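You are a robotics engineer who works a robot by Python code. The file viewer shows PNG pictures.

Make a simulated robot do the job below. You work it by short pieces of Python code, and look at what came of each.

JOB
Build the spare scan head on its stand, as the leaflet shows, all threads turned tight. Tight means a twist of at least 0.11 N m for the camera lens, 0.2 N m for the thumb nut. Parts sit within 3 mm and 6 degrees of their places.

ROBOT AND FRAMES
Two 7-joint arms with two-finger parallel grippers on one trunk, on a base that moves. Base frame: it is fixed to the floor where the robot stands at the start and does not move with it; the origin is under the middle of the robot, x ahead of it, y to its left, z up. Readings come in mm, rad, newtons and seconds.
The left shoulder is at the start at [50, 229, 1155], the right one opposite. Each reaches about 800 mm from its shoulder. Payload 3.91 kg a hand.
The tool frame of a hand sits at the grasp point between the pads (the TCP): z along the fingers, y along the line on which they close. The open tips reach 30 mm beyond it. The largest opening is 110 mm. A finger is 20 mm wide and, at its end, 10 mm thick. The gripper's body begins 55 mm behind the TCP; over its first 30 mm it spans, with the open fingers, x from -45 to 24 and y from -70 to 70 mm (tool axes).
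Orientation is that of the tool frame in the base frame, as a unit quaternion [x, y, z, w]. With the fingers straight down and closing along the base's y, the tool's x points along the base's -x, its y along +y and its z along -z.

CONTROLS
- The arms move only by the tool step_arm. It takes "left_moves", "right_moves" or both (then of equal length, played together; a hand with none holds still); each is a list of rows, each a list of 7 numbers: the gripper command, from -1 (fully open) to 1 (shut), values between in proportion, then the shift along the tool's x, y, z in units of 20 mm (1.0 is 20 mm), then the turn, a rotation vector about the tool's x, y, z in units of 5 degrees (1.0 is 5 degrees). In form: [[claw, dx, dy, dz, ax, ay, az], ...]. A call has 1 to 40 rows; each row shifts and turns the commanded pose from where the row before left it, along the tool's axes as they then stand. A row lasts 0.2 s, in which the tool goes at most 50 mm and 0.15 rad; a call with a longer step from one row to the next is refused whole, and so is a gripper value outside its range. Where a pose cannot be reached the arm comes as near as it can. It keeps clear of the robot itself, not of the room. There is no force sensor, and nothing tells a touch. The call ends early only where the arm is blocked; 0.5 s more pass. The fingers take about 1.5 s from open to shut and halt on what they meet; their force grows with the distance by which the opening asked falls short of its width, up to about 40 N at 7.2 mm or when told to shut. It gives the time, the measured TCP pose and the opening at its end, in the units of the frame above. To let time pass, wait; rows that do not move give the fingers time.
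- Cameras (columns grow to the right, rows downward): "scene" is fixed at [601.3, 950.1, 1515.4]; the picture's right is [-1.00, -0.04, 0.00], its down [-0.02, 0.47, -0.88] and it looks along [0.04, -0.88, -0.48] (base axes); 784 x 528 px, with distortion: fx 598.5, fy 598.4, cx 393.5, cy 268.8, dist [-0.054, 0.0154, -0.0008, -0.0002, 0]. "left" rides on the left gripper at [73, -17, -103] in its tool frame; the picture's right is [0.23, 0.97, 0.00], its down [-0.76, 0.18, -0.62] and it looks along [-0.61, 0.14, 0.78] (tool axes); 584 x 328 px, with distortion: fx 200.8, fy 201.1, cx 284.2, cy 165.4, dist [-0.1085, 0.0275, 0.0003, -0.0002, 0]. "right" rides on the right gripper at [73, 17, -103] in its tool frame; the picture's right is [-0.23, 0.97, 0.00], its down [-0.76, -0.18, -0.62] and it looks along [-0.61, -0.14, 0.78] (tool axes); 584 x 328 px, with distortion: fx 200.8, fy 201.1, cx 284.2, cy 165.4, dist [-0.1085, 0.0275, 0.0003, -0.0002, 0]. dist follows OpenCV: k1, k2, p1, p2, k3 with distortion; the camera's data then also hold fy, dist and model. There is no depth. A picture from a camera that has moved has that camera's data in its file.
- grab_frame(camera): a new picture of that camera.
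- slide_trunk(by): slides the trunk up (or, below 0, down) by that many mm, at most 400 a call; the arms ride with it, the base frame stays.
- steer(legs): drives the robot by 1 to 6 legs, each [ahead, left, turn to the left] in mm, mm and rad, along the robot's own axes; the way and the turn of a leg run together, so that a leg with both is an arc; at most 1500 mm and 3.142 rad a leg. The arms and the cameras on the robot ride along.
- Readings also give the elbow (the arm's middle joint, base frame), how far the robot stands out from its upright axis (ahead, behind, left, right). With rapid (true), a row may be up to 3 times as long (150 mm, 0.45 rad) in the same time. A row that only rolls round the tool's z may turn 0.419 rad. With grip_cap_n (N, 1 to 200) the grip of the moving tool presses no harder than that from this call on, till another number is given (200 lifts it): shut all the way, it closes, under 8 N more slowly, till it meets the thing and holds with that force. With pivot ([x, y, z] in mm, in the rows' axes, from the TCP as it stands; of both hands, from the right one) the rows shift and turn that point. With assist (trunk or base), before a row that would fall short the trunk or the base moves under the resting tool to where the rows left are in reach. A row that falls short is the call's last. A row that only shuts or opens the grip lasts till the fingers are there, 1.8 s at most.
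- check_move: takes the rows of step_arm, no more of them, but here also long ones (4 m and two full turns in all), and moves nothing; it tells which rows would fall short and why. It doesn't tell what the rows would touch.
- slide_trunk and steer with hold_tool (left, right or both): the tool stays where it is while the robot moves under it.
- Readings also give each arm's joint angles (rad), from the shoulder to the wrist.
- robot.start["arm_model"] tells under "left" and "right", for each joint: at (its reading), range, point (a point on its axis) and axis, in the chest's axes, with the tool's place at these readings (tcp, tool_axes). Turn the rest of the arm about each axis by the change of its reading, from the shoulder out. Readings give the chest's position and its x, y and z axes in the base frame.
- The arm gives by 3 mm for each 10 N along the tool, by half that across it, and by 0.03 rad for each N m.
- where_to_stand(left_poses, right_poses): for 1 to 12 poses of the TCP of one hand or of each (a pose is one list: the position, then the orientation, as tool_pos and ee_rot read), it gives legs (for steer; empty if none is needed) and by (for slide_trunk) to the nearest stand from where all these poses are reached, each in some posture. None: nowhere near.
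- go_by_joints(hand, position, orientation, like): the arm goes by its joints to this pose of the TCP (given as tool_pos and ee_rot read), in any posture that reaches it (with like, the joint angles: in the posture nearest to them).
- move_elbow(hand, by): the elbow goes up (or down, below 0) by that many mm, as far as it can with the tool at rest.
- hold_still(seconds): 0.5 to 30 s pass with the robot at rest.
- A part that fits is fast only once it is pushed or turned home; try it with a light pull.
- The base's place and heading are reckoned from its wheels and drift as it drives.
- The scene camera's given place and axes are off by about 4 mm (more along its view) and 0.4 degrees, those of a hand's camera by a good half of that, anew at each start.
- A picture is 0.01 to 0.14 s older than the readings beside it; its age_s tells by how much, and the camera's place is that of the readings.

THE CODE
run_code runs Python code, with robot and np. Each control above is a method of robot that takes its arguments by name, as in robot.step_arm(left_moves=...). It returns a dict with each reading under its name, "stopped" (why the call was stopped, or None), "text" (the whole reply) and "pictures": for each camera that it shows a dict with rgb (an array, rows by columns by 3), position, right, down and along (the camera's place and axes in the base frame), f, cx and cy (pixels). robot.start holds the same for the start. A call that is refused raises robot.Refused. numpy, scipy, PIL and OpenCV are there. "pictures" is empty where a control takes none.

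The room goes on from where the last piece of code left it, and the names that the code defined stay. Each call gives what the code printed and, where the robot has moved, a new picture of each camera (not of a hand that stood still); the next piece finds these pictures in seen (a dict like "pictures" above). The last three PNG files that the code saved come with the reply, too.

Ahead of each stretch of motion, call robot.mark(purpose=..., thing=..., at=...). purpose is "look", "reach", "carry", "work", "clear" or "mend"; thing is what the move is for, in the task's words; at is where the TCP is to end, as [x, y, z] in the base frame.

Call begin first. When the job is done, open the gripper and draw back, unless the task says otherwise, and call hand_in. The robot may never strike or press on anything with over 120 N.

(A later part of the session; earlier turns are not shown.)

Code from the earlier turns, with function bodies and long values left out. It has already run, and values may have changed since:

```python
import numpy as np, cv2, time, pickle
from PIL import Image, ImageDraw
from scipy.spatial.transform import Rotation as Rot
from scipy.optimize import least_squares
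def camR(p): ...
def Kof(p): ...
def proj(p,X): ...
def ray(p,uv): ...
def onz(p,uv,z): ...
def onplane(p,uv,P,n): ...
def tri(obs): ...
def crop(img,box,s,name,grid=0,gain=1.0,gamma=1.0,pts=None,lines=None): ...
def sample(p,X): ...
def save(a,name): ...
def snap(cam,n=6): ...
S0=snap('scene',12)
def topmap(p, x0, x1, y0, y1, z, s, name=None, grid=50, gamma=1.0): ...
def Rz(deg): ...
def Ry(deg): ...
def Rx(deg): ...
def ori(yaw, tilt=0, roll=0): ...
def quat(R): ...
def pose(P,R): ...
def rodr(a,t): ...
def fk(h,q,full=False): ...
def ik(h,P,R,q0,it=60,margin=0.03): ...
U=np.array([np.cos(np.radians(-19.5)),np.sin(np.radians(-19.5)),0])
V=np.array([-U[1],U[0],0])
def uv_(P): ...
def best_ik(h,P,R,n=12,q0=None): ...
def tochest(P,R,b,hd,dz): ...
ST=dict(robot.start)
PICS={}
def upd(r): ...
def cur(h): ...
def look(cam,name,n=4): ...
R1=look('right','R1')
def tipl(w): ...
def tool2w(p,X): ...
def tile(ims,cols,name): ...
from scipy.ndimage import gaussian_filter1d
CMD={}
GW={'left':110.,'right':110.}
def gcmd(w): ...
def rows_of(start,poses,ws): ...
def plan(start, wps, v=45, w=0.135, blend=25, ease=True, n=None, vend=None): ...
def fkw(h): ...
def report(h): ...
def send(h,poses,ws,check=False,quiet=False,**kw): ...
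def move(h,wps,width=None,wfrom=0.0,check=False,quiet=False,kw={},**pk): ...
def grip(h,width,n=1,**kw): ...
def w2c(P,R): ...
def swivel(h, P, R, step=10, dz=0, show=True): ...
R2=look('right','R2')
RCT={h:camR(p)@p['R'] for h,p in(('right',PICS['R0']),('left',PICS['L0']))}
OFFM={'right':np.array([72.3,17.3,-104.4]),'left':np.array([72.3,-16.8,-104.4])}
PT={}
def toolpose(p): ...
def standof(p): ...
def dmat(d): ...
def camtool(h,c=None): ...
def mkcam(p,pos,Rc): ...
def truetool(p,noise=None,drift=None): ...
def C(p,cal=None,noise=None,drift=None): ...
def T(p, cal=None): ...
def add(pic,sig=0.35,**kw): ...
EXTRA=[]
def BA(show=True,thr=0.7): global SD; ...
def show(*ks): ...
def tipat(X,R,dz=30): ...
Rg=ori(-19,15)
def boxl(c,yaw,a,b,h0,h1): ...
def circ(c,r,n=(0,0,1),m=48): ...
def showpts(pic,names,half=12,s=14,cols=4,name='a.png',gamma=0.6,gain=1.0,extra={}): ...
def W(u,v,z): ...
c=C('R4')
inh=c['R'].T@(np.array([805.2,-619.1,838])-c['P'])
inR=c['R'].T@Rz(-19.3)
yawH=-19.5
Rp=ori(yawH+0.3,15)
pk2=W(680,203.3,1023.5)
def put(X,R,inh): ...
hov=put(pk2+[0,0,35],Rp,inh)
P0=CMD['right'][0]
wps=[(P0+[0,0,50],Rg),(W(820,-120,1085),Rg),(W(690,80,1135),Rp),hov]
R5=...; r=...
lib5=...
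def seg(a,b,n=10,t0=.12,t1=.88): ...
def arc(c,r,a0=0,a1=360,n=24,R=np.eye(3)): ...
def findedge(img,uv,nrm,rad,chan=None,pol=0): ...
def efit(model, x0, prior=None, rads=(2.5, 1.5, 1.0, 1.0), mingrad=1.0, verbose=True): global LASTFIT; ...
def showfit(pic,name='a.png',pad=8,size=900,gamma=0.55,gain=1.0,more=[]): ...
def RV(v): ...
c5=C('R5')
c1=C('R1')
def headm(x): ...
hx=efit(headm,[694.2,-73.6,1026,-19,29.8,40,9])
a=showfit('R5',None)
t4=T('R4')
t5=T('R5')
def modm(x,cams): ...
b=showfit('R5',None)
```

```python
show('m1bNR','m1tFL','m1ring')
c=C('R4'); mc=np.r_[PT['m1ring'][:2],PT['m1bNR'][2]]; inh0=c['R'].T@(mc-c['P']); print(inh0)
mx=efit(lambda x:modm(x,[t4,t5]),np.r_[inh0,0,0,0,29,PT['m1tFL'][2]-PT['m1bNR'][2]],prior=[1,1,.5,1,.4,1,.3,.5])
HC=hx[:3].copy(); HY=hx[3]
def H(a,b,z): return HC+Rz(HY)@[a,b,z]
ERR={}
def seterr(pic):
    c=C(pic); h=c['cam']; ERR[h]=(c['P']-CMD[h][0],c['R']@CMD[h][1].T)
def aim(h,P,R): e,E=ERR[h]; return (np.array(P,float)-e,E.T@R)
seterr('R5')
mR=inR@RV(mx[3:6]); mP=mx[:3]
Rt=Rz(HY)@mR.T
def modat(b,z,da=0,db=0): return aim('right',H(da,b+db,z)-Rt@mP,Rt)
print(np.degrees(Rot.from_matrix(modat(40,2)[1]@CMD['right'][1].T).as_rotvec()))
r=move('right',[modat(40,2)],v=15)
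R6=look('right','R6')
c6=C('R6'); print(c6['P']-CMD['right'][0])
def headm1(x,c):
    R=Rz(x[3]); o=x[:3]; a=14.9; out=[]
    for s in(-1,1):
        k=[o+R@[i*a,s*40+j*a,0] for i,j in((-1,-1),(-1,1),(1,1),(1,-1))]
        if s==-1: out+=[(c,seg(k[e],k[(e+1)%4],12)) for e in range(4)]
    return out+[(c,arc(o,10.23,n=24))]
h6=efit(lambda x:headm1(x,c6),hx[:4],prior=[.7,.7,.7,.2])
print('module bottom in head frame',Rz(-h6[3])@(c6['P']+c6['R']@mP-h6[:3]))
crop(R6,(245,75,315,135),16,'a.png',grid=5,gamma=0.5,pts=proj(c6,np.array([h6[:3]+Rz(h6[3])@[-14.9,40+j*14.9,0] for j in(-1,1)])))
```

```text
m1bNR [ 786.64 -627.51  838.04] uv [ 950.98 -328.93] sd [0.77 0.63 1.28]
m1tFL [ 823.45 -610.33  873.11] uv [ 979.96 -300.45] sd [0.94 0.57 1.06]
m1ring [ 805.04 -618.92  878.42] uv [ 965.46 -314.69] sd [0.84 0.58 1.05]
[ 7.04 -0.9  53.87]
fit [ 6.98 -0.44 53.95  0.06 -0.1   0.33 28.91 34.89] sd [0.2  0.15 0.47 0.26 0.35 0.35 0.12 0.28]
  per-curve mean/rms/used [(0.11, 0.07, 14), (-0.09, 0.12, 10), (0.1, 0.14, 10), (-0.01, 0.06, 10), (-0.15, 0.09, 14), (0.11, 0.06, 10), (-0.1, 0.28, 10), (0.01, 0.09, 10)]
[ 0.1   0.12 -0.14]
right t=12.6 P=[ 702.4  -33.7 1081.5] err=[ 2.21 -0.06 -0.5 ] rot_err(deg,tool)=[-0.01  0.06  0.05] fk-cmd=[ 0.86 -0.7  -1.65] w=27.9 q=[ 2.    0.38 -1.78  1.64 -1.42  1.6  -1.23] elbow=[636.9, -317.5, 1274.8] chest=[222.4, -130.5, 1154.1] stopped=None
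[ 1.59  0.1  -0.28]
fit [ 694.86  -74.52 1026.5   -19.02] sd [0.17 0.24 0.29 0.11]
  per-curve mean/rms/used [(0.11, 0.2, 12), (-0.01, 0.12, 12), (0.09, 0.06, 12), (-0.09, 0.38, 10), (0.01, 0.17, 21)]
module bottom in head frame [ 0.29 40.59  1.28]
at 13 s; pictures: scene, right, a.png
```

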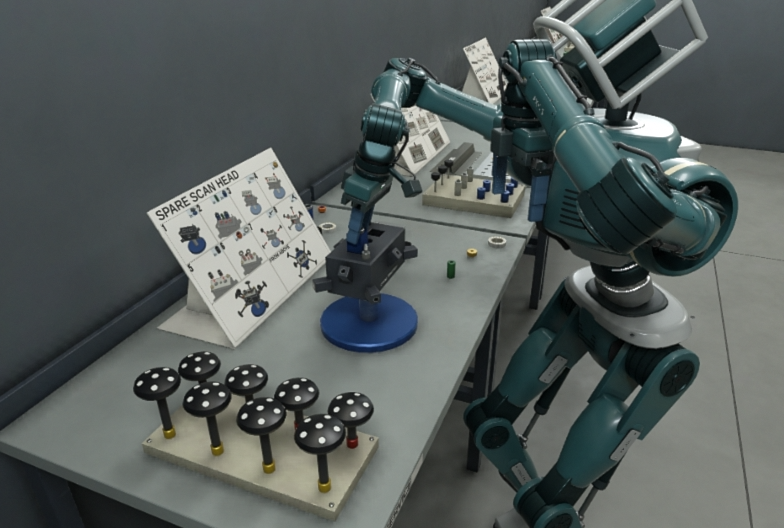

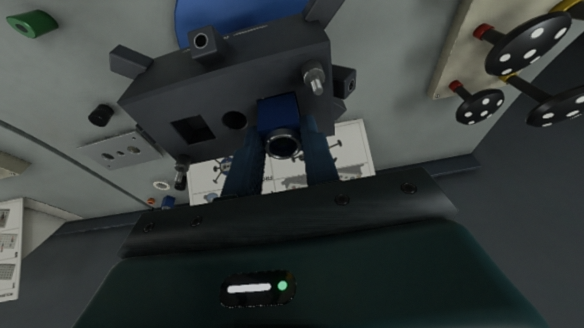

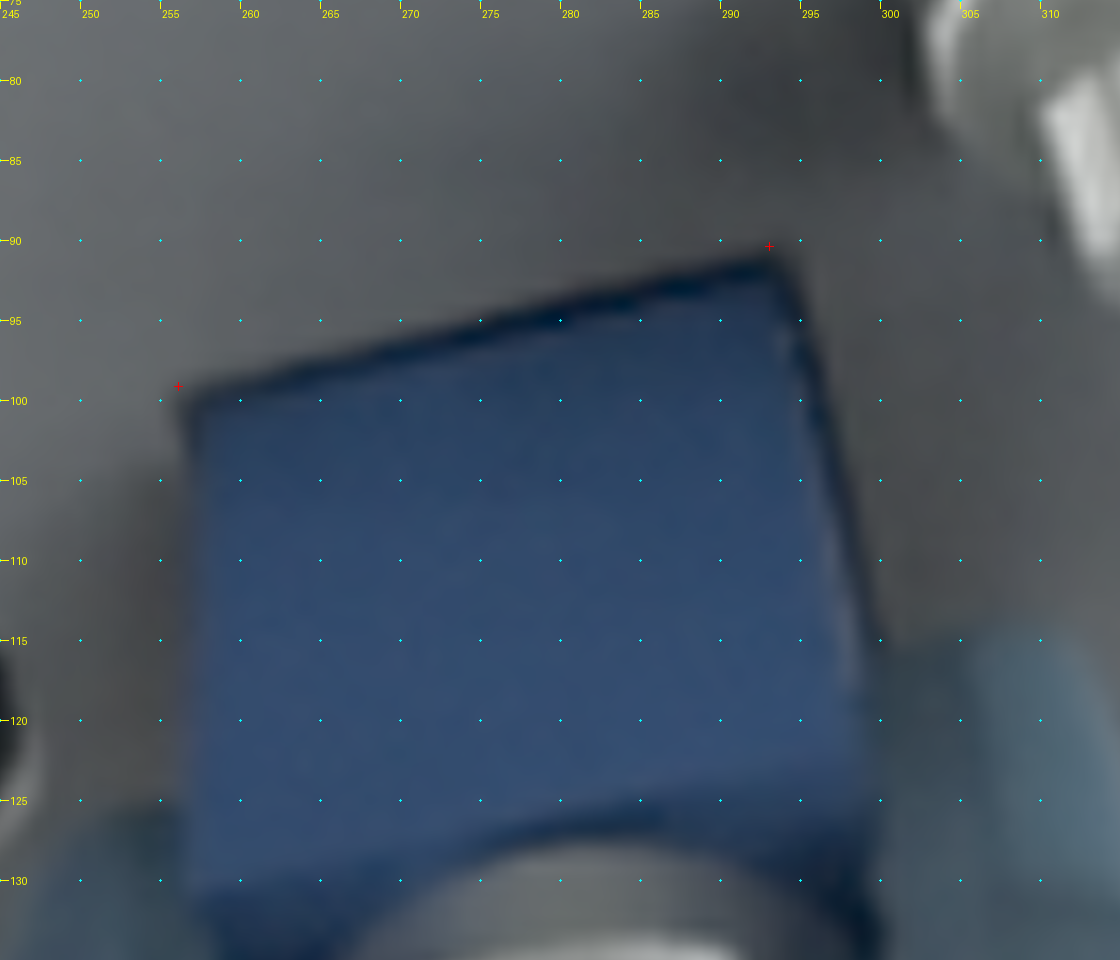

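```python
k=H(14.9,-54.9,0)
s=least_squares(lambda d:proj(c5,k-[0,0,d[0]])-[197.2,110.5],[22]); print('pocket depth',s.x,s.fun)
def rel(h,d,R=None): return (CMD[h][0]+np.array(d,float),CMD[h][1] if R is None else R)
def lag(h):
    # measured minus commanded, from the three readings of the pose
    P,R=cur(h); Pf,Rf=fkw(h); return P-CMD[h][0],Pf-CMD[h][0]
r=move('right',[rel('right',[0,0,-8])],v=4,ease=False)
if ST['right_tool_pos'][2]-CMD['right'][0][2]<2:
    r=move('right',[rel('right',[0,0,-21])],v=7)
R7=look('right','R7'); c7=C('R7')
print('module bottom in head frame',Rz(-HY)@(c7['P']+c7['R']@mP-HC))
crop(R7,(150,60,350,180),7,'a.png',grid=10,gamma=0.5)
```

```text
pocket depth [19.96] [0.28 0.1 ]
right t=13.5 P=[ 701.2  -33.7 1073.2] err=[ 1.01 -0.06 -0.8 ] rot_err(deg,tool)=[-0.01  0.06  0.05] fk-cmd=[ 0.57 -0.85 -1.96] w=27.9 q=[ 1.99  0.38 -1.78  1.65 -1.43  1.58 -1.22] elbow=[639.0, -318.2, 1274.0] chest=[222.4, -130.4, 1154.1] stopped=None
right t=14.8 P=[ 700.2  -32.6 1061.6] err=[0.01 1.04 8.6 ] rot_err(deg,tool)=[ 0.01 -0.41 -0.06] fk-cmd=[0.02 0.2  7.85] w=27.9 q=[ 1.97  0.37 -1.79  1.66 -1.45  1.57 -1.2 ] elbow=[640.7, -317.5, 1264.5] chest=[220.9, -130.9, 1154.3] stopped=None
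module bottom in head frame [  0.13  40.52 -19.06]
at 15 s; pictures: scene, right, a.png
```

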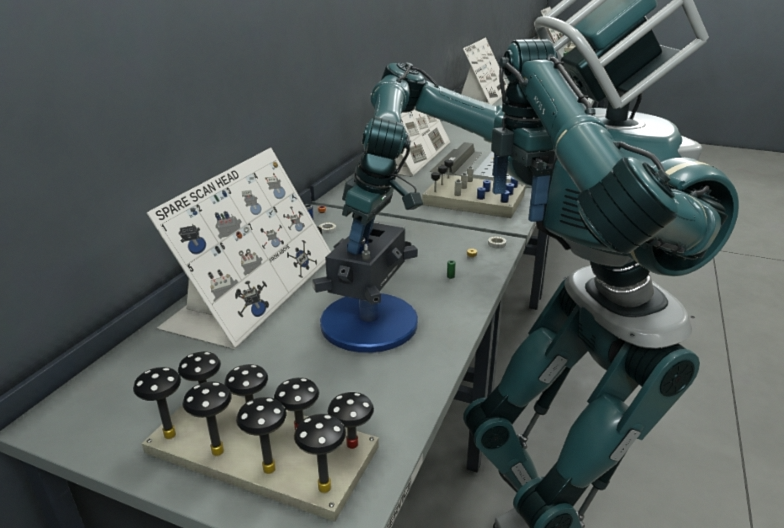

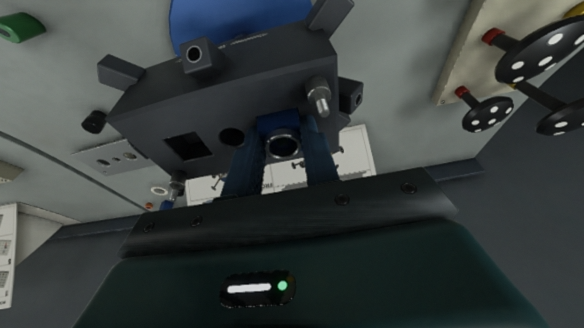

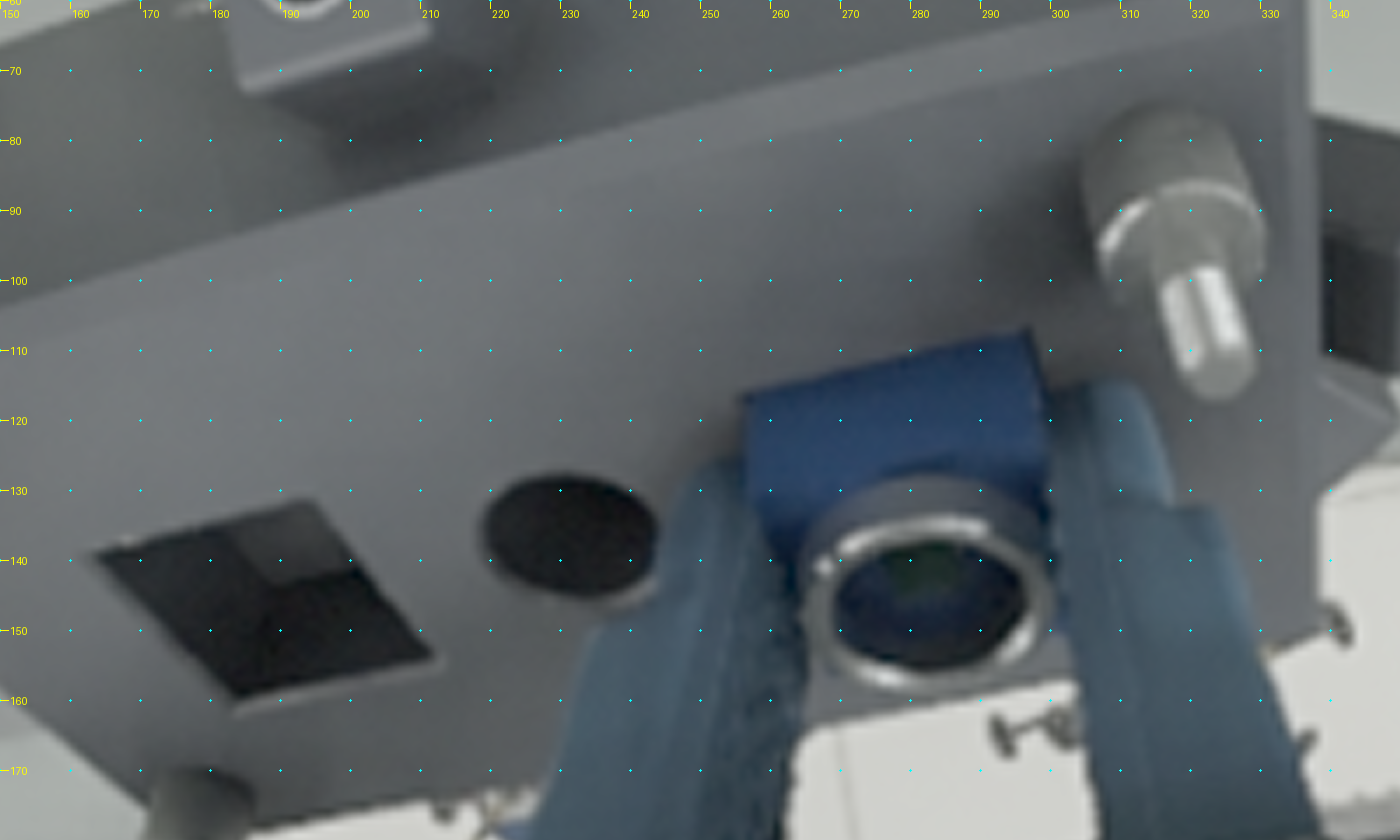

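```python
q=onz(C('R1'),[[140.3,147.7],[148,147.5],[151,154.3]],838); print(q,(q[0]+q[2])/2)
print(onz(C('R1'),[[139.8,158]],878.4))
def modfull(x,c,edges,h=35):
    R=Rz(x[2]); o=np.array([x[0],x[1],x[3]]); k=lambda i,j,z:o+R@[i*14.5,j*14.5,z]
    return [(c,seg(k(*a),k(*b),n,t0,t1)) for a,b,n,t0,t1 in edges]
m2=np.array([917,-603.5,838.]); 
ims=[crop(PICS[n],tuple(np.r_[proj(C(n),m2+[0,0,18])-16,proj(C(n),m2+[0,0,18])+16].round()),15,None,grid=5,gamma=0.6,lines=[proj(C(n),l) for l in boxl(m2,7.5,29,29,0,35)]) for n in('R1','R4','R5')]
tile(ims,3,'a.png')
P0,R0_=CMD['right']
for yaw,tilt in((7.5,20),(7.5,25),(-82.5,20)):
    Rg=ori(yaw,tilt); g=tipat(m2+[0,0,27],Rg); pre=(g[0]-Rg[:,2]*80,Rg)
    move('right',[(P0+[0,0,65],R0_),(W(800,-130,1100),ori((yaw-19)/2,18)),pre,g],width=46,check=True)
```

```text
[[ 904.67 -614.95  838.  ]
 [ 900.43 -587.32  838.  ]
 [ 927.71 -584.42  838.  ]] [ 916.19 -599.68  838.  ]
[[ 914.7  -596.95  878.4 ]]
19 rows: right hand would fall short: row 16, 17, 19 (row 16: joint 7 at its end (1 is at the shoulder); short by 43.0 mm and 0.035 rad; another posture of the arm reaches the last pose; with assist the robot looks for a place from which the rows are in reach)
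19 rows: right hand would fall short: row 16, 17, 19 (row 16: joint 7 at its end (1 is at the shoulder); short by 39.0 mm and 0.035 rad; another posture of the arm reaches the last pose; with assist the robot looks for a place from which the rows are in reach)
19 rows: every row is in reach
at 15 s; pictures: scene, a.png
```

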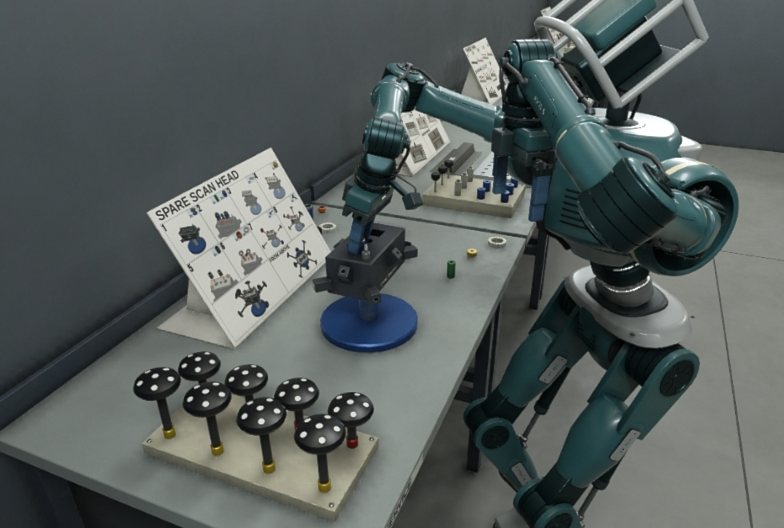

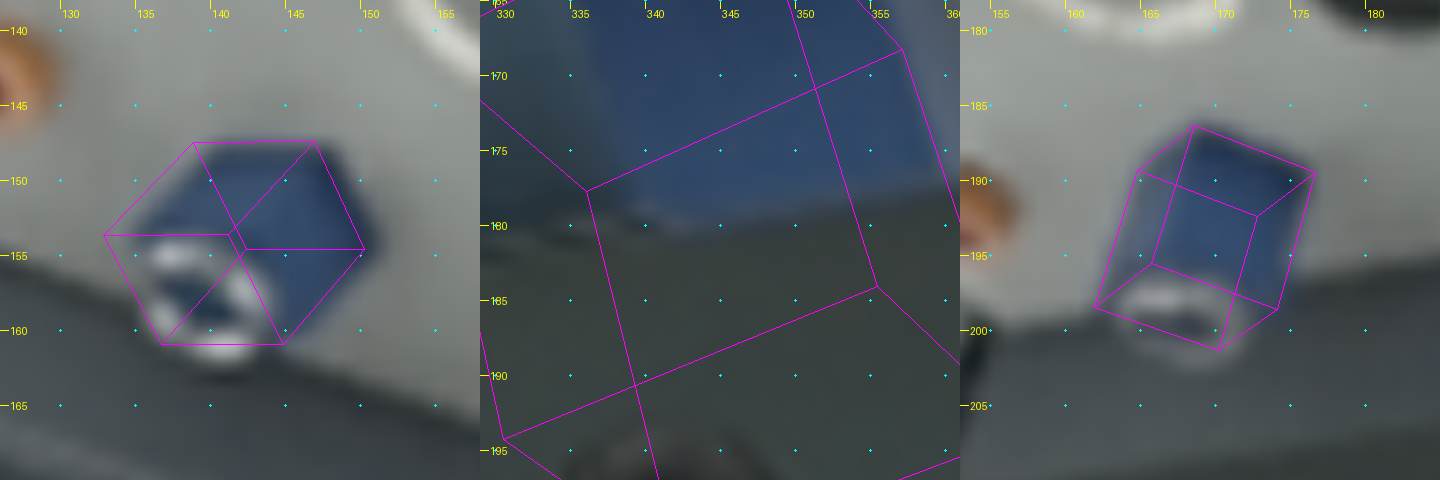

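```python
crop(R2,(230,130,330,210),7,'a.png',grid=10,gamma=0.45)
crop(R1,(400,60,584,300),4,'b.png',grid=20,gamma=0.5)
crop(S0,(0,0,600,528),2.2,'c.png',grid=20,gamma=0.55)
print(uv_(onz(C('R2'),[[275.5,157.5],[500,116]],838)))
```

```text
[[1112.09 -364.34  838.  ]
 [1115.4    32.89  838.  ]]
at 15 s; pictures: a.png, b.png, c.png
```

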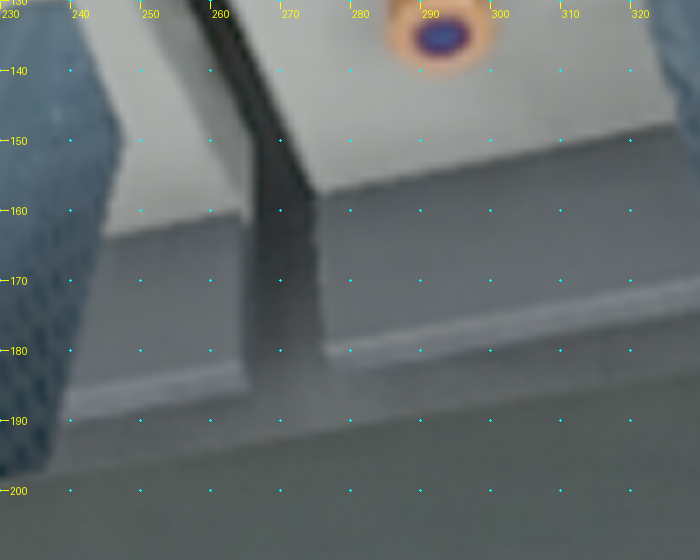

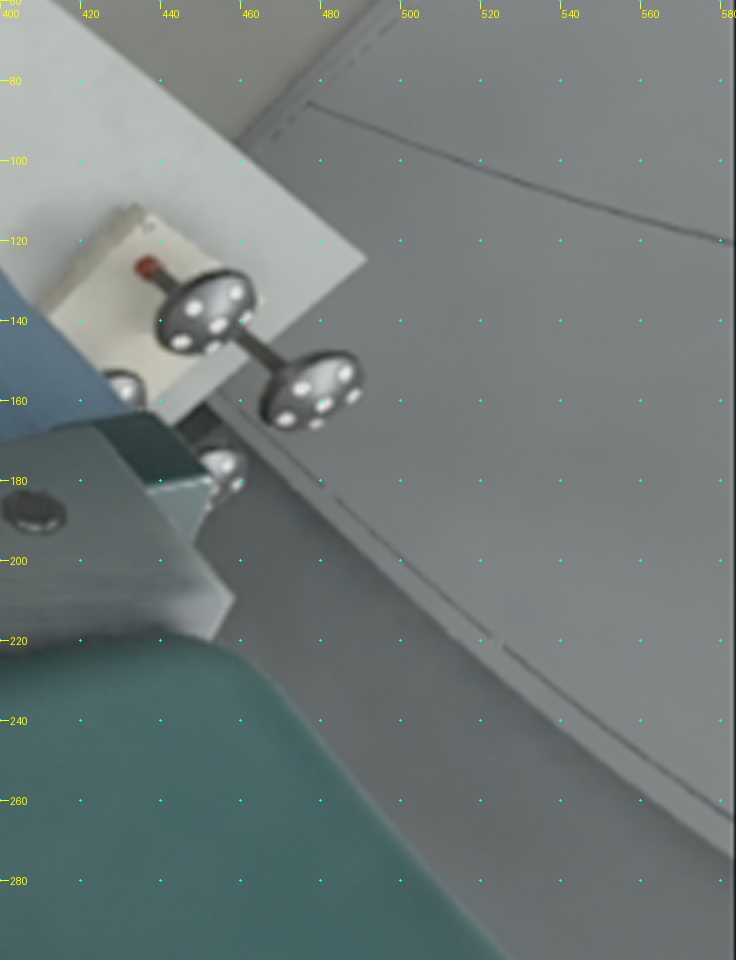

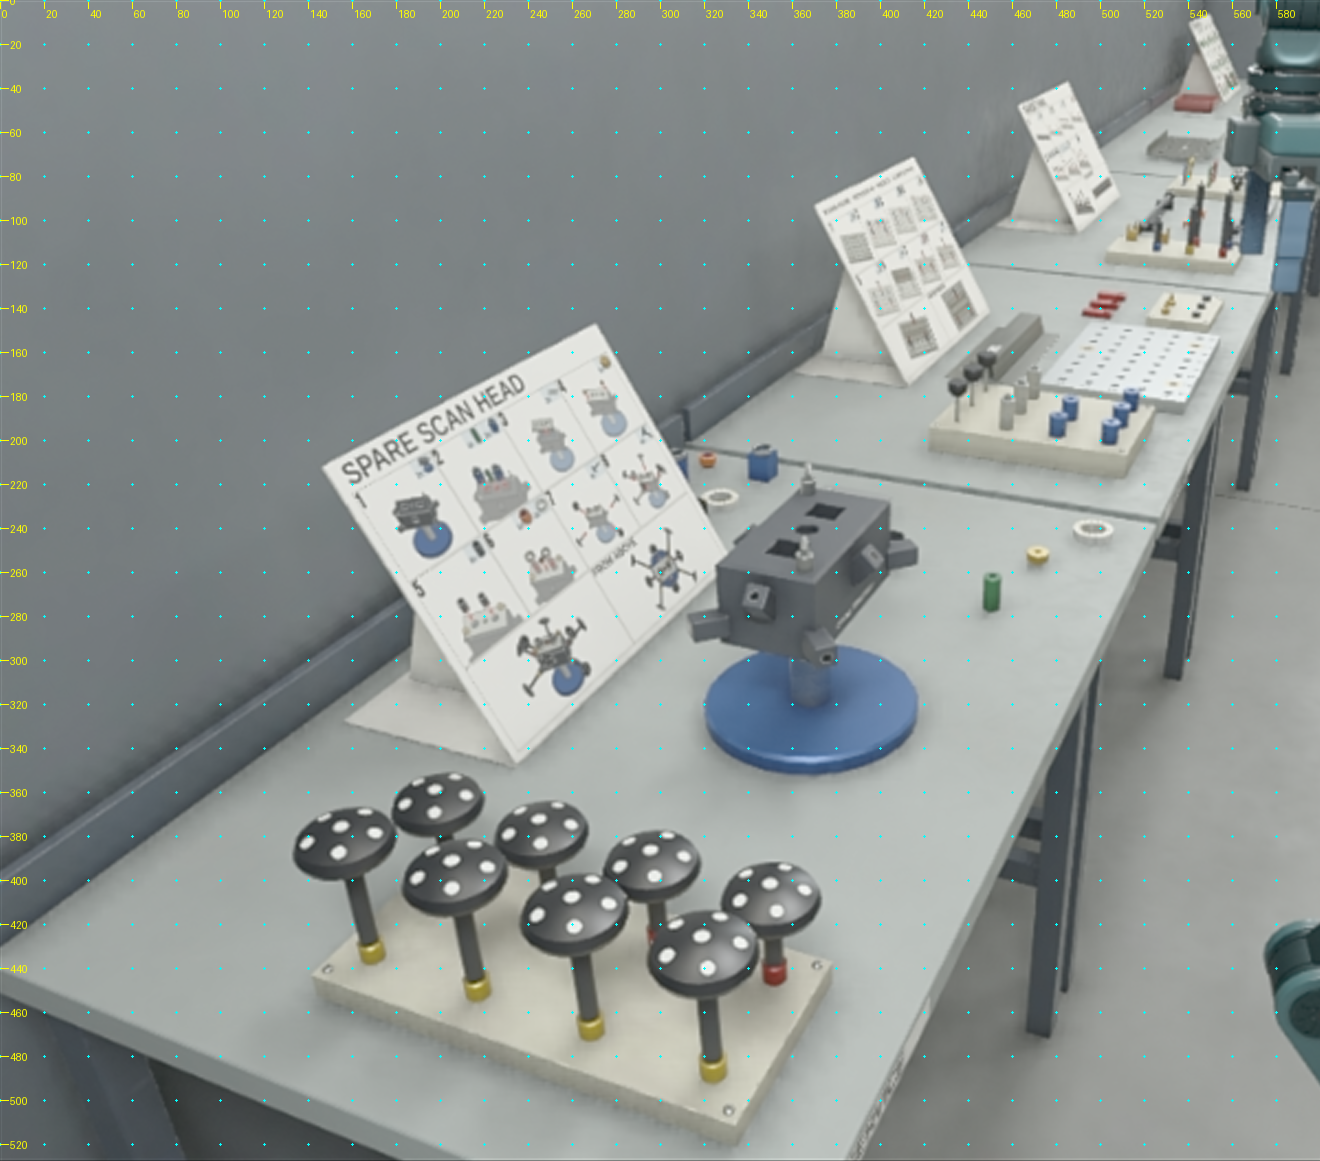

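```python
m2=np.array([915.5,-598,838.])
for yaw,tilt in((7.5,15),(7.5,25),(7.5,35)):
    Rg=ori(yaw,tilt); g=tipat(m2+[0,0,27],Rg); print(yaw,tilt); o=swivel('right',*g,show=False)
    last=-99
    for s,mg,q in o:
        if 0<s<150 and abs(s-last)>12: print(f'{s:5.0f} {mg:.2f}',q); last=s
print(uv_(onz(C('R1'),[[452,161]],0)),uv_(onplane(C('R2'),[[276,180],[276,183]],W(1112,0,0),U)))
# wall: the room's upright corner seen from two places
for n,pts in(('R1',[[452,161],[584,274]]),('L1',[[375,155],[497,328]]),('R0',[[470,160],[584,290]])):
    print(n,uv_(ray(C(n),pts)),uv_(C(n)['position']))
```

```text
7.5 15
   51 0.12 [ 1.78  1.13 -2.44  0.71  2.28 -0.98 -0.38]
   68 0.58 [ 1.58  1.19 -1.99  0.71  1.97 -1.06 -0.32]
   82 0.68 [ 1.36  1.21 -1.55  0.71  1.73 -1.15 -0.29]
  123 0.62 [ 0.87  1.07 -0.43  0.71  1.08 -1.39 -0.33]
   49 0.07 [ 1.8   1.12 -2.5   0.71 -0.82  0.97  2.75]
   61 0.20 [ 1.67  1.17 -2.18  0.71 -1.05  1.03  2.8 ]
   78 0.16 [ 1.43  1.21 -1.69  0.71 -1.34  1.12  2.85]
  126 0.20 [ 0.85  1.05 -0.36  0.71 -2.12  1.41  2.8 ]
7.5 25
    1 0.07 [-1.08  2.28 -0.35  0.96 -2.71 -0.62 -0.99]
   27 0.00 [-1.02  2.08 -0.    0.96  2.86 -0.6  -0.62]
   46 0.07 [-1.08  1.93  0.35  0.96  2.39 -0.68 -0.4 ]
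   59 0.12 [ 1.9   1.3  -2.44  0.96  2.12 -0.76 -0.3 ]
   76 0.87 [ 1.4   1.36 -1.69  0.96  1.81 -0.89 -0.22]
   92 0.93 [ 0.86  1.33 -0.92  0.96  1.56 -1.01 -0.21]
  104 0.89 [ 0.62  1.25 -0.5   0.96  1.37 -1.11 -0.22]
  131 0.69 [ 0.5   1.05  0.02  0.96  0.99 -1.32 -0.31]
  144 0.60 [ 0.52  0.94  0.22  0.96  0.79 -1.4  -0.38]
   17 0.12 [-1.03  2.17 -0.16  0.96  0.02  0.59  2.36]
   48 0.05 [-1.1   1.92  0.39  0.96 -0.8   0.69  2.76]
   79 0.08 [ 1.27  1.36 -1.51  0.96 -1.39  0.91  2.93]
   92 0.07 [ 0.85  1.33 -0.91  0.96 -1.59  1.02  2.94]
  108 0.09 [ 0.58  1.22 -0.4   0.96 -1.83  1.15  2.91]
  133 0.18 [ 0.5   1.03  0.07  0.96 -2.19  1.33  2.82]
7.5 35
   14 0.21 [-0.94  2.16 -0.3   1.12 -2.62 -0.4  -1.25]
   35 0.00 [-0.87  1.97 -0.04  1.12  2.86 -0.37 -0.73]
   53 0.21 [-0.94  1.8   0.29  1.12  2.27 -0.47 -0.38]
   66 0.28 [ 1.83  1.44 -2.28  1.12  1.96 -0.58 -0.24]
   79 1.09 [ 0.86  1.46 -1.14  1.12  1.74 -0.69 -0.19]
   91 1.09 [ 0.31  1.37 -0.41  1.12  1.54 -0.81 -0.18]
  142 0.76 [ 0.3   0.92  0.38  1.12  0.88 -1.25 -0.37]
    6 0.17 [-0.98  2.22 -0.38  1.12  0.76  0.44  1.75]
   20 0.24 [-0.91  2.1  -0.23  1.12  0.29  0.37  2.03]
   43 0.27 [-0.88  1.89  0.08  1.12 -0.57  0.41  2.6 ]
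   63 0.00 [-1.15  1.72  0.64  1.12 -1.11  0.55  2.87]
   78 0.05 [ 0.89  1.46 -1.17  1.12 -1.4   0.68  2.95]
   91 0.04 [ 0.32  1.38 -0.42  1.12 -1.6   0.81  2.96]
  104 0.05 [ 0.2   1.26 -0.11  1.12 -1.77  0.92  2.95]
  140 0.22 [ 0.29  0.93  0.36  1.12 -2.24  1.24  2.78]
[[ 740.12 1840.82    0.  ]] [[1112.   -365.13  886.53]
 [1112.   -365.34  892.4 ]]
R1 [[ 0.09  0.8  -0.59]
 [ 0.1   0.97 -0.21]] [ 531.69  -17.43 1366.33]
L1 [[-0.03  0.67 -0.74]
 [-0.1   0.99 -0.12]] [ 351.17  143.46 1291.27]
R0 [[ 0.33  0.76 -0.56]
 [ 0.46  0.87 -0.18]] [ 271.53  -71.36 1366.23]
at 15 s; pictures: none, as the robot has not moved
```

```python
add('R5',lfBL=(357,108.3)); add('S0',lfBL=(235,346.5)); add('R1',lfBL=(328.5,177.3))
BA(show=False); show('lfBL')
Vh=Rz(HY)@[0,1,0]; Uh=Rz(HY)@[1,0,0]
TL=onplane(C('S0'),[147,212.5],PT['lfBL'],Vh); print(uv_(TL))
BR=onz(C('R1'),[210.3,131.3],PT['lfBL'][2]); print(uv_(BR)); TR=onz(C('S0'),[271,147.5],TL[2]); print(uv_(TR))
lib6=r'''
def boxpts(lo,hi,st=12):
    g=[np.linspace(a,b,max(int((b-a)/st)+2,2)) for a,b in zip(lo,hi)]
    P=np.stack(np.meshgrid(*g,indexing='ij'),-1).reshape(-1,3)
    m=((P==np.array(lo))|(P==np.array(hi))).any(1); return P[m]
def handpts(h,w):
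    s=1 if h=='right' else -1; L=[]; lab=[]
    def a(P,n): L.append(P); lab.extend([n]*len(P))
    for g in(-1,1):
        a(boxpts([-10,w/2,5],[10,w/2+10,30],5)*[1,g,1],'tip'); a(boxpts([-10,w/2,-55],[10,w/2+17,5],8)*[1,g,1],'finger')
    a(boxpts([-24,-60,-125],[24,60,-55]),'body'); a(boxpts([-45,-35,-120],[-24,35,-57]),'box')
    a(boxpts([-24,-24,-26],[24,24,2])@RCT[h]+OFFM[h],'camera'); a(boxpts([24,-15+s*10,-140],[75,15+s*10,-120]),'bracket')
    a(np.concatenate([arc([0,0,z],48,n=16) for z in range(-240,-120,20)]),'wrist')
    return np.concatenate(L),np.array(lab)
def dbox(X,c,R,hs):
    q=np.abs((X-c)@R)-hs; return np.linalg.norm(np.maximum(q,0),axis=1)+np.minimum(q.max(1),0)
def dcyl(X,a,b,r):
    d=b-a; L=np.linalg.norm(d); d=d/L; t=(X-a)@d; rad=np.linalg.norm(X-a-t[:,None]*d,axis=1)-r; ax=np.abs(t-L/2)-L/2
    q=np.c_[rad,ax]; return np.linalg.norm(np.maximum(q,0),axis=1)+np.minimum(q.max(1),0)
OB={}
def clear(h,poses,w,held=None,skip=(),top=4,sub=2,start=None,ret=False):
    Pn,lab=handpts(h,w)
    if held is not None: Pn=np.concatenate([Pn,held]); lab=np.r_[lab,['held']*len(held)]
    ps=[]; prev=start
    for i,p in enumerate(poses):
        if prev is not None:
            rv=Rot.from_matrix(prev[1].T@p[1]).as_rotvec()
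            for k in range(1,sub): ps.append((i,prev[0]+(p[0]-prev[0])*k/sub,prev[1]@Rot.from_rotvec(rv*k/sub).as_matrix()))
        ps.append((i,p[0],p[1])); prev=p
    res={}
    for i,P,R in ps:
        X=P+Pn@R.T
        for n,f in OB.items():
            if n in skip: continue
            d=f(X); k=d.argmin()
            if n not in res or d[k]<res[n][0]: res[n]=(round(float(d[k]),1),i+1,str(lab[k]))
    out=sorted(res.items(),key=lambda kv:kv[1][0])
    if ret: return out
    print('clearance:',out[:top])
def trial(h,wps,width=None,held=None,skip=(),top=4,**pk):
    wps=[(np.array(P,float),R) for P,R in wps]; ps=plan(CMD[h],wps,**pk); w=GW[h] if width is None else width
    clear(h,ps,w if w>0 else ST[h+'_width']+1,held,skip,top,start=CMD[h]); r=send(h,ps,[w]*len(ps),check=True); return 'every row' in r['text']
'''
open('lib6.py','w').write(lib6); exec(lib6)
bl=PT['lfBL']; e1=(TL-bl); Ll=np.linalg.norm(e1); e1/=Ll; wl=(bl-BR)@Vh; LR=np.c_[e1,Vh,np.cross(e1,Vh)]; LC=bl+e1*Ll/2-Vh*wl/2
OB['leaflet']=lambda X:dbox(X,LC,LR,np.array([Ll/2+2,wl/2+2,4]))
OB['table']=lambda X:np.where(X@Uh>455,X[:,2]-838,np.hypot(455-X@Uh,np.maximum(X[:,2]-838,0)))
OB['wall']=lambda X:1129-X@Uh
OB['ledge']=lambda X:np.hypot(np.maximum(1115-X@Uh,0),np.maximum(X[:,2]-888,0))
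OB['head']=lambda X:dbox(X,H(0,0,-36),Rz(HY),np.array([45,85,36]))
OB['studs']=lambda X:np.minimum(dcyl(X,H(-30,70,0),H(-30,70,30),7),dcyl(X,H(30,-70,0),H(30,-70,30),7))
OB['mod1']=lambda X:dbox(X,H(0,40,10),Rz(HY),np.array([14.5,14.5,10]))
print(W(1112,-364,0)@Uh,W(1115.4,33,0)@Uh)
Rg=ori(-82.5,25); g=tipat(m2+[0,0,27],Rg); pre=(g[0]+[-12,2,62],Rg)
P0,R0_=CMD['right']
wps=[(P0+[0,0,70],R0_),(W(790,-140,1110),ori(-45,20)),(W(900,-270,1030),ori(-75,25)),pre]
trial('right',wps+[g],width=44,top=6)
```

```text
lfBL [943.91  28.73 842.68] uv [880.18 342.17] sd [1.4  0.9  1.44]
[1033.3   343.38 1098.43]
[888.55 -78.48 842.68]
[1041.44  -81.91 1098.43]
1109.0761300118575 1115.6267730658965
clearance: [('head', (6.5, 1, 'tip')), ('mod1', (7.1, 1, 'tip')), ('studs', (7.5, 1, 'tip')), ('ledge', (20.6, 20, 'finger')), ('wall', (21.1, 20, 'body')), ('table', (22.8, 20, 'tip'))]
20 rows: every row is in reach
at 15 s; pictures: scene
```

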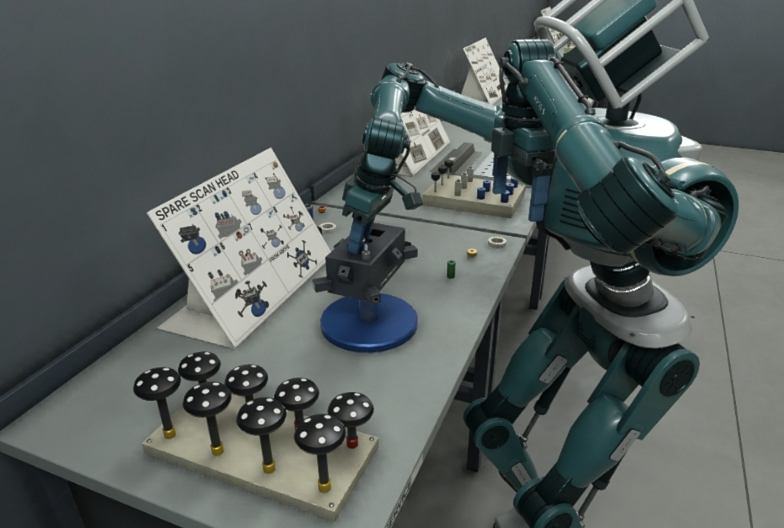

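```python
OB['wall']=lambda X:1122-X@Uh
OB['ledge']=lambda X:np.hypot(np.maximum(1108-X@Uh,0),np.maximum(X[:,2]-888,0))
robot.mark(purpose='clear',thing='camera module',at=list(P0+[0,0,70]))
e=rel('right',[0,0,8.5])
r=send('right',[e,e],[0,44],quiet=True)
robot.mark(purpose='reach',thing='second camera module',at=list(g[0]))
r=move('right',wps,width=44)
R8=look('right','R8'); S8=look('scene','S8')
c=C('R8')
crop(R8,(200,20,380,160),7,'a.png',grid=10,gamma=0.55,lines=[proj(c,l) for l in boxl(m2,7.5,29,29,0,35)[:2]])
crop(S8,(315,205,420,275),9,'b.png',grid=10,gamma=0.6)
```

```text
right t=19.8 P=[ 902.1 -583.2  954.2] err=[0.25 0.23 0.01] rot_err(deg,tool)=[-0.11  0.04 -0.12] fk-cmd=[-0.63  0.08 -0.87] w=44.2 q=[ 1.78  1.08 -2.11  0.87 -1.71  1.38 -1.51] elbow=[595.1, -516.8, 1179.1] chest=[221.7, -129.0, 1154.7] stopped=None
at 20 s; pictures: scene, right, a.png, b.png
```

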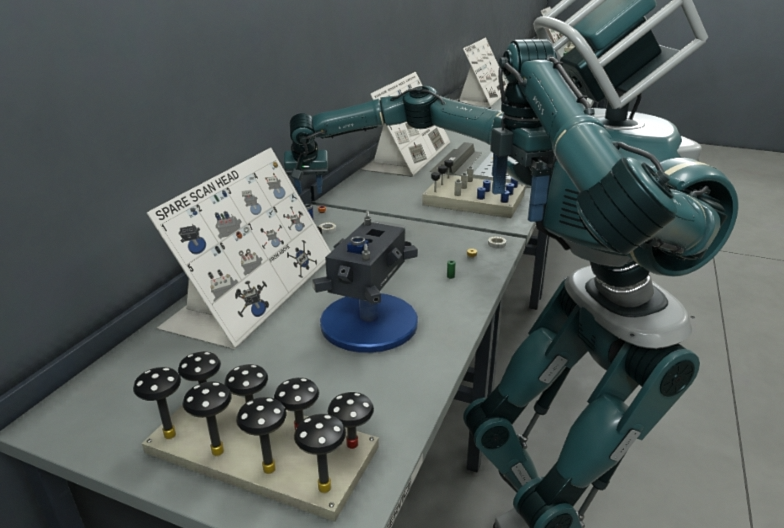

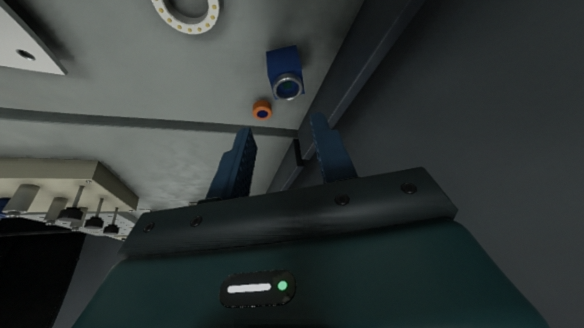

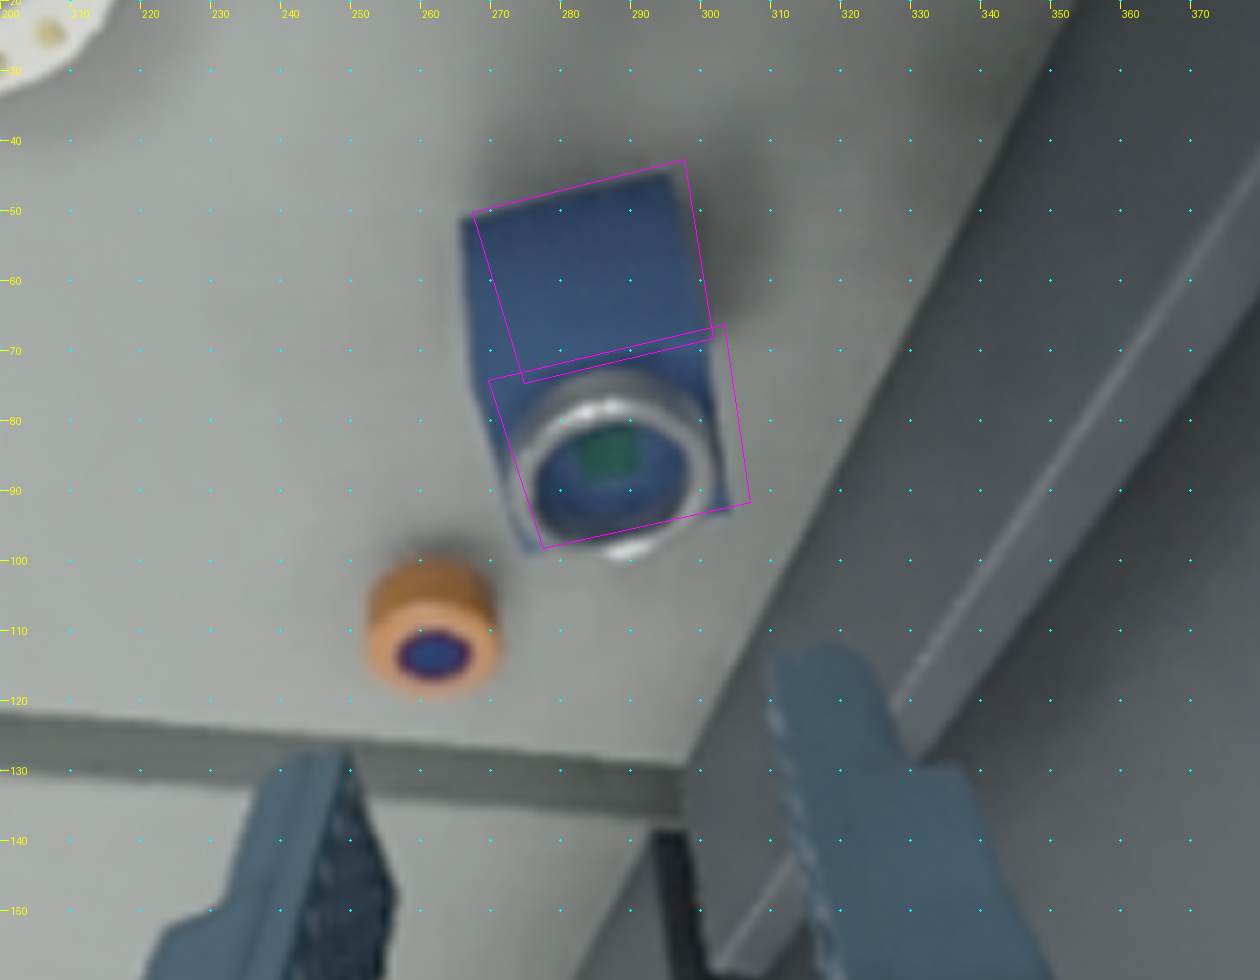

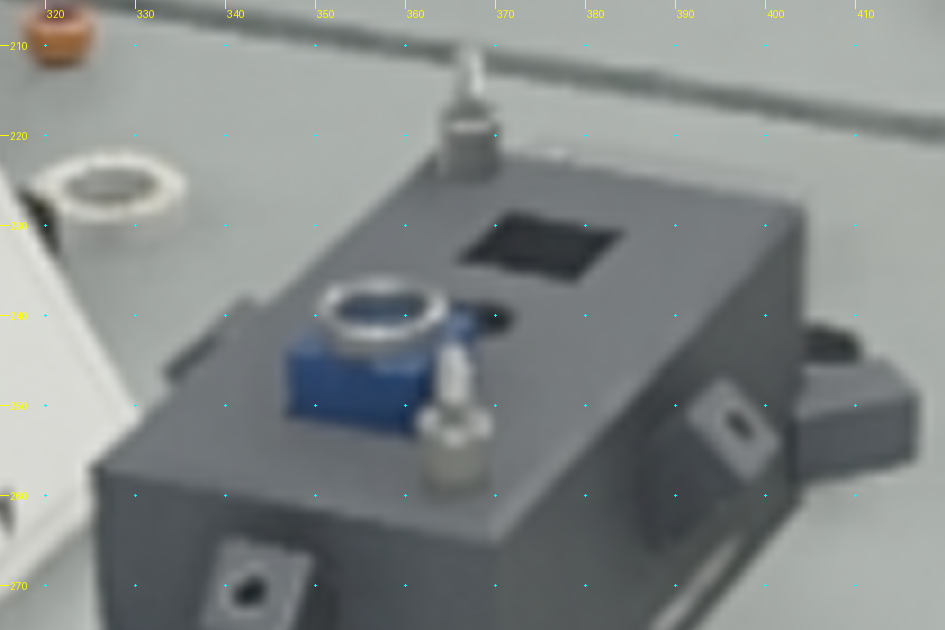

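```python
add('R8',cap=(261.9,113.3),m2ring=(287.4,88.6)); add('R1',m2ring=(139.8,158))
def blob(pic,uv,rad=2.5,chan=(0,0,-1),it=4):
    img=np.asarray(PICS[pic]['rgb'],np.float32)@np.array(chan,np.float32); uv=np.array(uv,float)
    g=np.arange(-rad*1.6,rad*1.6+.01,.25); X,Y=np.meshgrid(g,g); rr=np.hypot(X,Y)
    for i in range(it):
        v=cv2.remap(img,(X+uv[0]).astype(np.float32),(Y+uv[1]).astype(np.float32),cv2.INTER_CUBIC); m=rr<=rad*1.6
        lo,hi=np.percentile(v[m],15),v[rr<rad].max(); w=np.clip((v-(lo+.35*(hi-lo))),0,None)*m
        uv=uv+[(w*X).sum()/w.sum(),(w*Y).sum()/w.sum()]
    return uv
c=C('R8')
for i in range(0,16,2):
    uv=proj(c,PT[f'led{i}'])
    if uv[1]>5:
        b=blob('R8',uv,2.2,(1,0.5,-1.5)); print(i,uv,b); add('R8',sig=.25,**{f'led{i}':b})
BA(); show('m2ring','m1ring','cap','hole')
c=C('R8')
E=[((-1,-1,0),(-1,1,0),12,.12,.88),((-1,-1,0),(-1,-1,35),10,.12,.88),((-1,1,0),(-1,1,35),10,.12,.88),((-1,-1,35),(1,-1,35),5,.05,.4),((-1,1,35),(1,1,35),5,.05,.95),((-1,-1,35),(-1,1,35),8,.1,.9)]
x2=efit(lambda x:modfull(x,c,E),[PT['m2ring'][0],PT['m2ring'][1],-82.5,PT['m2ring'][2]-40.4],prior=[1,1,3,.5]); showfit('R8','a.png',size=600)
```

```text
10 [208.15  22.43] [206.89  24.75]
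12 [190.49  27.39] [189.13  29.75]
14 [170.25  17.45] [168.84  19.92]
cost 42.752416014571736 n 158
right [ 0.34  0.89  0.23 -0.08 -0.13 -0.02] +- [0.41 0.34 0.62 0.07 0.09 0.07]
left [-1.    1.3   2.27  0.04 -0.07 -0.12] +- [0.54 0.44 0.68 0.12 0.15 0.12]
scene [-10.96   2.26   2.42  -0.14  -0.08   0.54] +- [1.78 3.51 2.52 0.08 0.11 0.08]
drift {0: array([-1.72,  7.01,  0.79])}
L0 [ 0.04 -0.03  0.03 -0.   -0.    0.01] rms 0.19 []
R0 [-0.04  0.03 -0.    0.    0.   -0.  ] rms 0.13 []
R1 [-0.04  0.03 -0.03  0.02  0.01 -0.02] rms 0.19 []
R2 [-0.46  0.17 -0.52 -0.    0.04  0.01] rms 0.17 []
R3 [ 0.22 -0.41  0.62  0.02 -0.02 -0.01] rms 0.14 []
R5 [ 0.15 -0.07  0.08 -0.06 -0.01  0.01] rms 0.16 []
R8 [ 0.1   0.22 -0.14  0.   -0.01 -0.  ] rms 0.06 []
S0  rms 0.24 [('m1bNR', [0.1, -1.0])]
m2ring [ 912.88 -596.24  880.49] uv [1059.55 -257.32] sd [0.51 1.59 1.8 ]
m1ring [ 803.92 -618.53  879.77] uv [ 964.28 -314.7 ] sd [0.57 0.45 0.81]
cap [ 881.91 -652.74  854.17] uv [1049.21 -320.92] sd [0.5  0.54 0.72]
hole [ 693.85  -73.72 1026.34] uv [678.66 162.12] sd [0.62 0.52 0.73]
fit [ 913.1  -597.36  -83.76  839.56] sd [0.08 0.29 0.35 0.44]
  per-curve mean/rms/used [(-0.01, 0.1, 12), (0.0, 0.09, 10), (-0.0, 0.1, 9), (-0.1, 0.05, 5), (0.12, 0.12, 5), (0.07, 0.29, 5)]
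at 20 s; pictures: a.png
```

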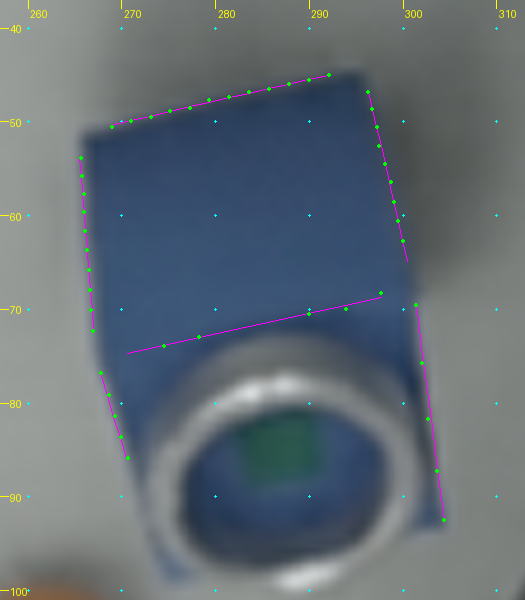

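```python
ERR['right']=(np.array([0.4,0.2,-0.3]),np.eye(3))
Rg=ori(-83.8,25); g=aim('right',*tipat([913.1,-597.4,866.5],Rg))
ps=plan(CMD['right'],[(g[0]+[0,0,25],Rg),g],v=22,blend=8)
clear('right',ps,44)
r=send('right',ps+[g],[44]*len(ps)+[0])
R9=look('right','R9'); c=C('R9')
inh0=c['R'].T@(np.array([913.1,-597.4,839.5])-c['P']); inR=c['R'].T@Rz(-83.8); print(inh0)
t9=T('R9')
mx=efit(lambda x:modm(x,[t9]),np.r_[inh0,0,0,0,29,35],prior=[1,1,.5,1,.4,1,.1,.2]); showfit('R9','a.png',size=600,pad=15)
```

```text
clearance: [('wall', (16.0, 3, 'body')), ('ledge', (16.6, 4, 'finger')), ('table', (24.6, 4, 'tip')), ('leaflet', (34.2, 4, 'wrist'))]
right t=21.6 P=[ 910.4 -583.4  892.6] err=[-0.93  1.6  -1.39] rot_err(deg,tool)=[ 0.2  -0.01 -0.07] fk-cmd=[-0.86  2.49 -1.18] w=28.2 q=[ 1.59  0.98 -2.08  0.7  -1.63  1.26 -1.52] elbow=[616.3, -490.6, 1149.7] chest=[221.7, -129.0, 1154.7] stopped=None
[10.01  1.23 54.19]
fit [10.36  0.09 54.09 -0.48 -0.4  -0.01 29.35 34.88] sd [0.2  0.23 0.49 0.44 0.45 0.57 0.16 0.22]
  per-curve mean/rms/used [(-0.0, 0.07, 14), (0.01, 0.1, 9), (-0.09, 0.38, 7), (-0.01, 0.12, 10)]
at 22 s; pictures: scene, right, a.png
```

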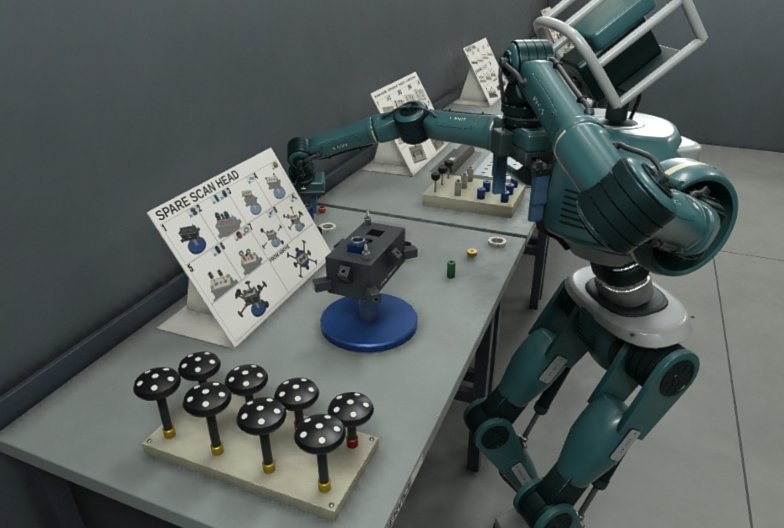

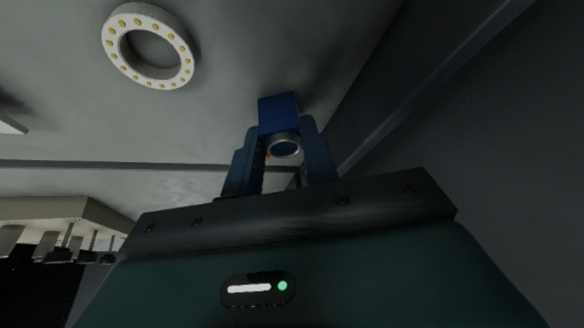

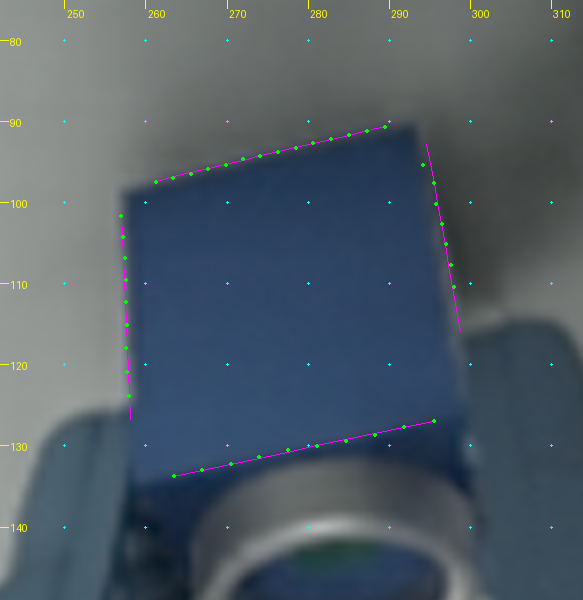

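```python
mP=np.array([10.3,0.0,54.1]); mR=inR@RV([-0.2,-0.2,0]); Rt=Rz(HY)@mR.T
ERR['right']=(np.array([0.8,0.2,-0.3]),RV([0,0.08,-0.1]))
held=mP+boxpts([-14.5,-14.5,0],[14.5,14.5,35],7)@mR.T
P0,R0_=CMD['right']; hv=modat(-40,10)
wps=[(P0+[-8,0,70],R0_),(W(880,-260,1040),ori(-70,25)),(W(720,-60,1125),ori(-35,25)),(hv[0]+[0,0,32],hv[1]),hv]
if trial('right',wps,held=held,top=6,blend=18):
    robot.mark(purpose='carry',thing='second camera module',at=list(modat(-40,-20)[0]))
    r=move('right',wps,blend=18)
    R10=look('right','R10'); c=C('R10')
    crop(R10,(230,30,400,160),8,'a.png',grid=10,gamma=0.5,lines=[proj(c,l) for l in boxl(H(0,-40,0),HY,29.8,29.8,0,0)[:1]+[arc(H(0,0,0),10.2,0,359)]+boxl(H(0,40,0),HY,29,29,0,15)[:2]])
```

```text
clearance: [('studs', (6.6, 17, 'held')), ('head', (10.3, 18, 'held')), ('table', (13.4, 1, 'held')), ('wall', (17.2, 1, 'body')), ('ledge', (25.3, 1, 'tip')), ('leaflet', (27.2, 3, 'camera'))]
18 rows: every row is in reach
right t=25.7 P=[ 666.9 -105.5 1089.5] err=[-0.8   1.88 -0.11] rot_err(deg,tool)=[-0.1   0.02 -0.12] fk-cmd=[-0.32  2.7   0.56] w=28.2 q=[ 2.12  0.55 -1.82  2.01 -1.5   1.65 -1.06] elbow=[624.2, -377.1, 1294.1] chest=[222.0, -129.5, 1155.0] stopped=None
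at 26 s; pictures: scene, right, a.png
```

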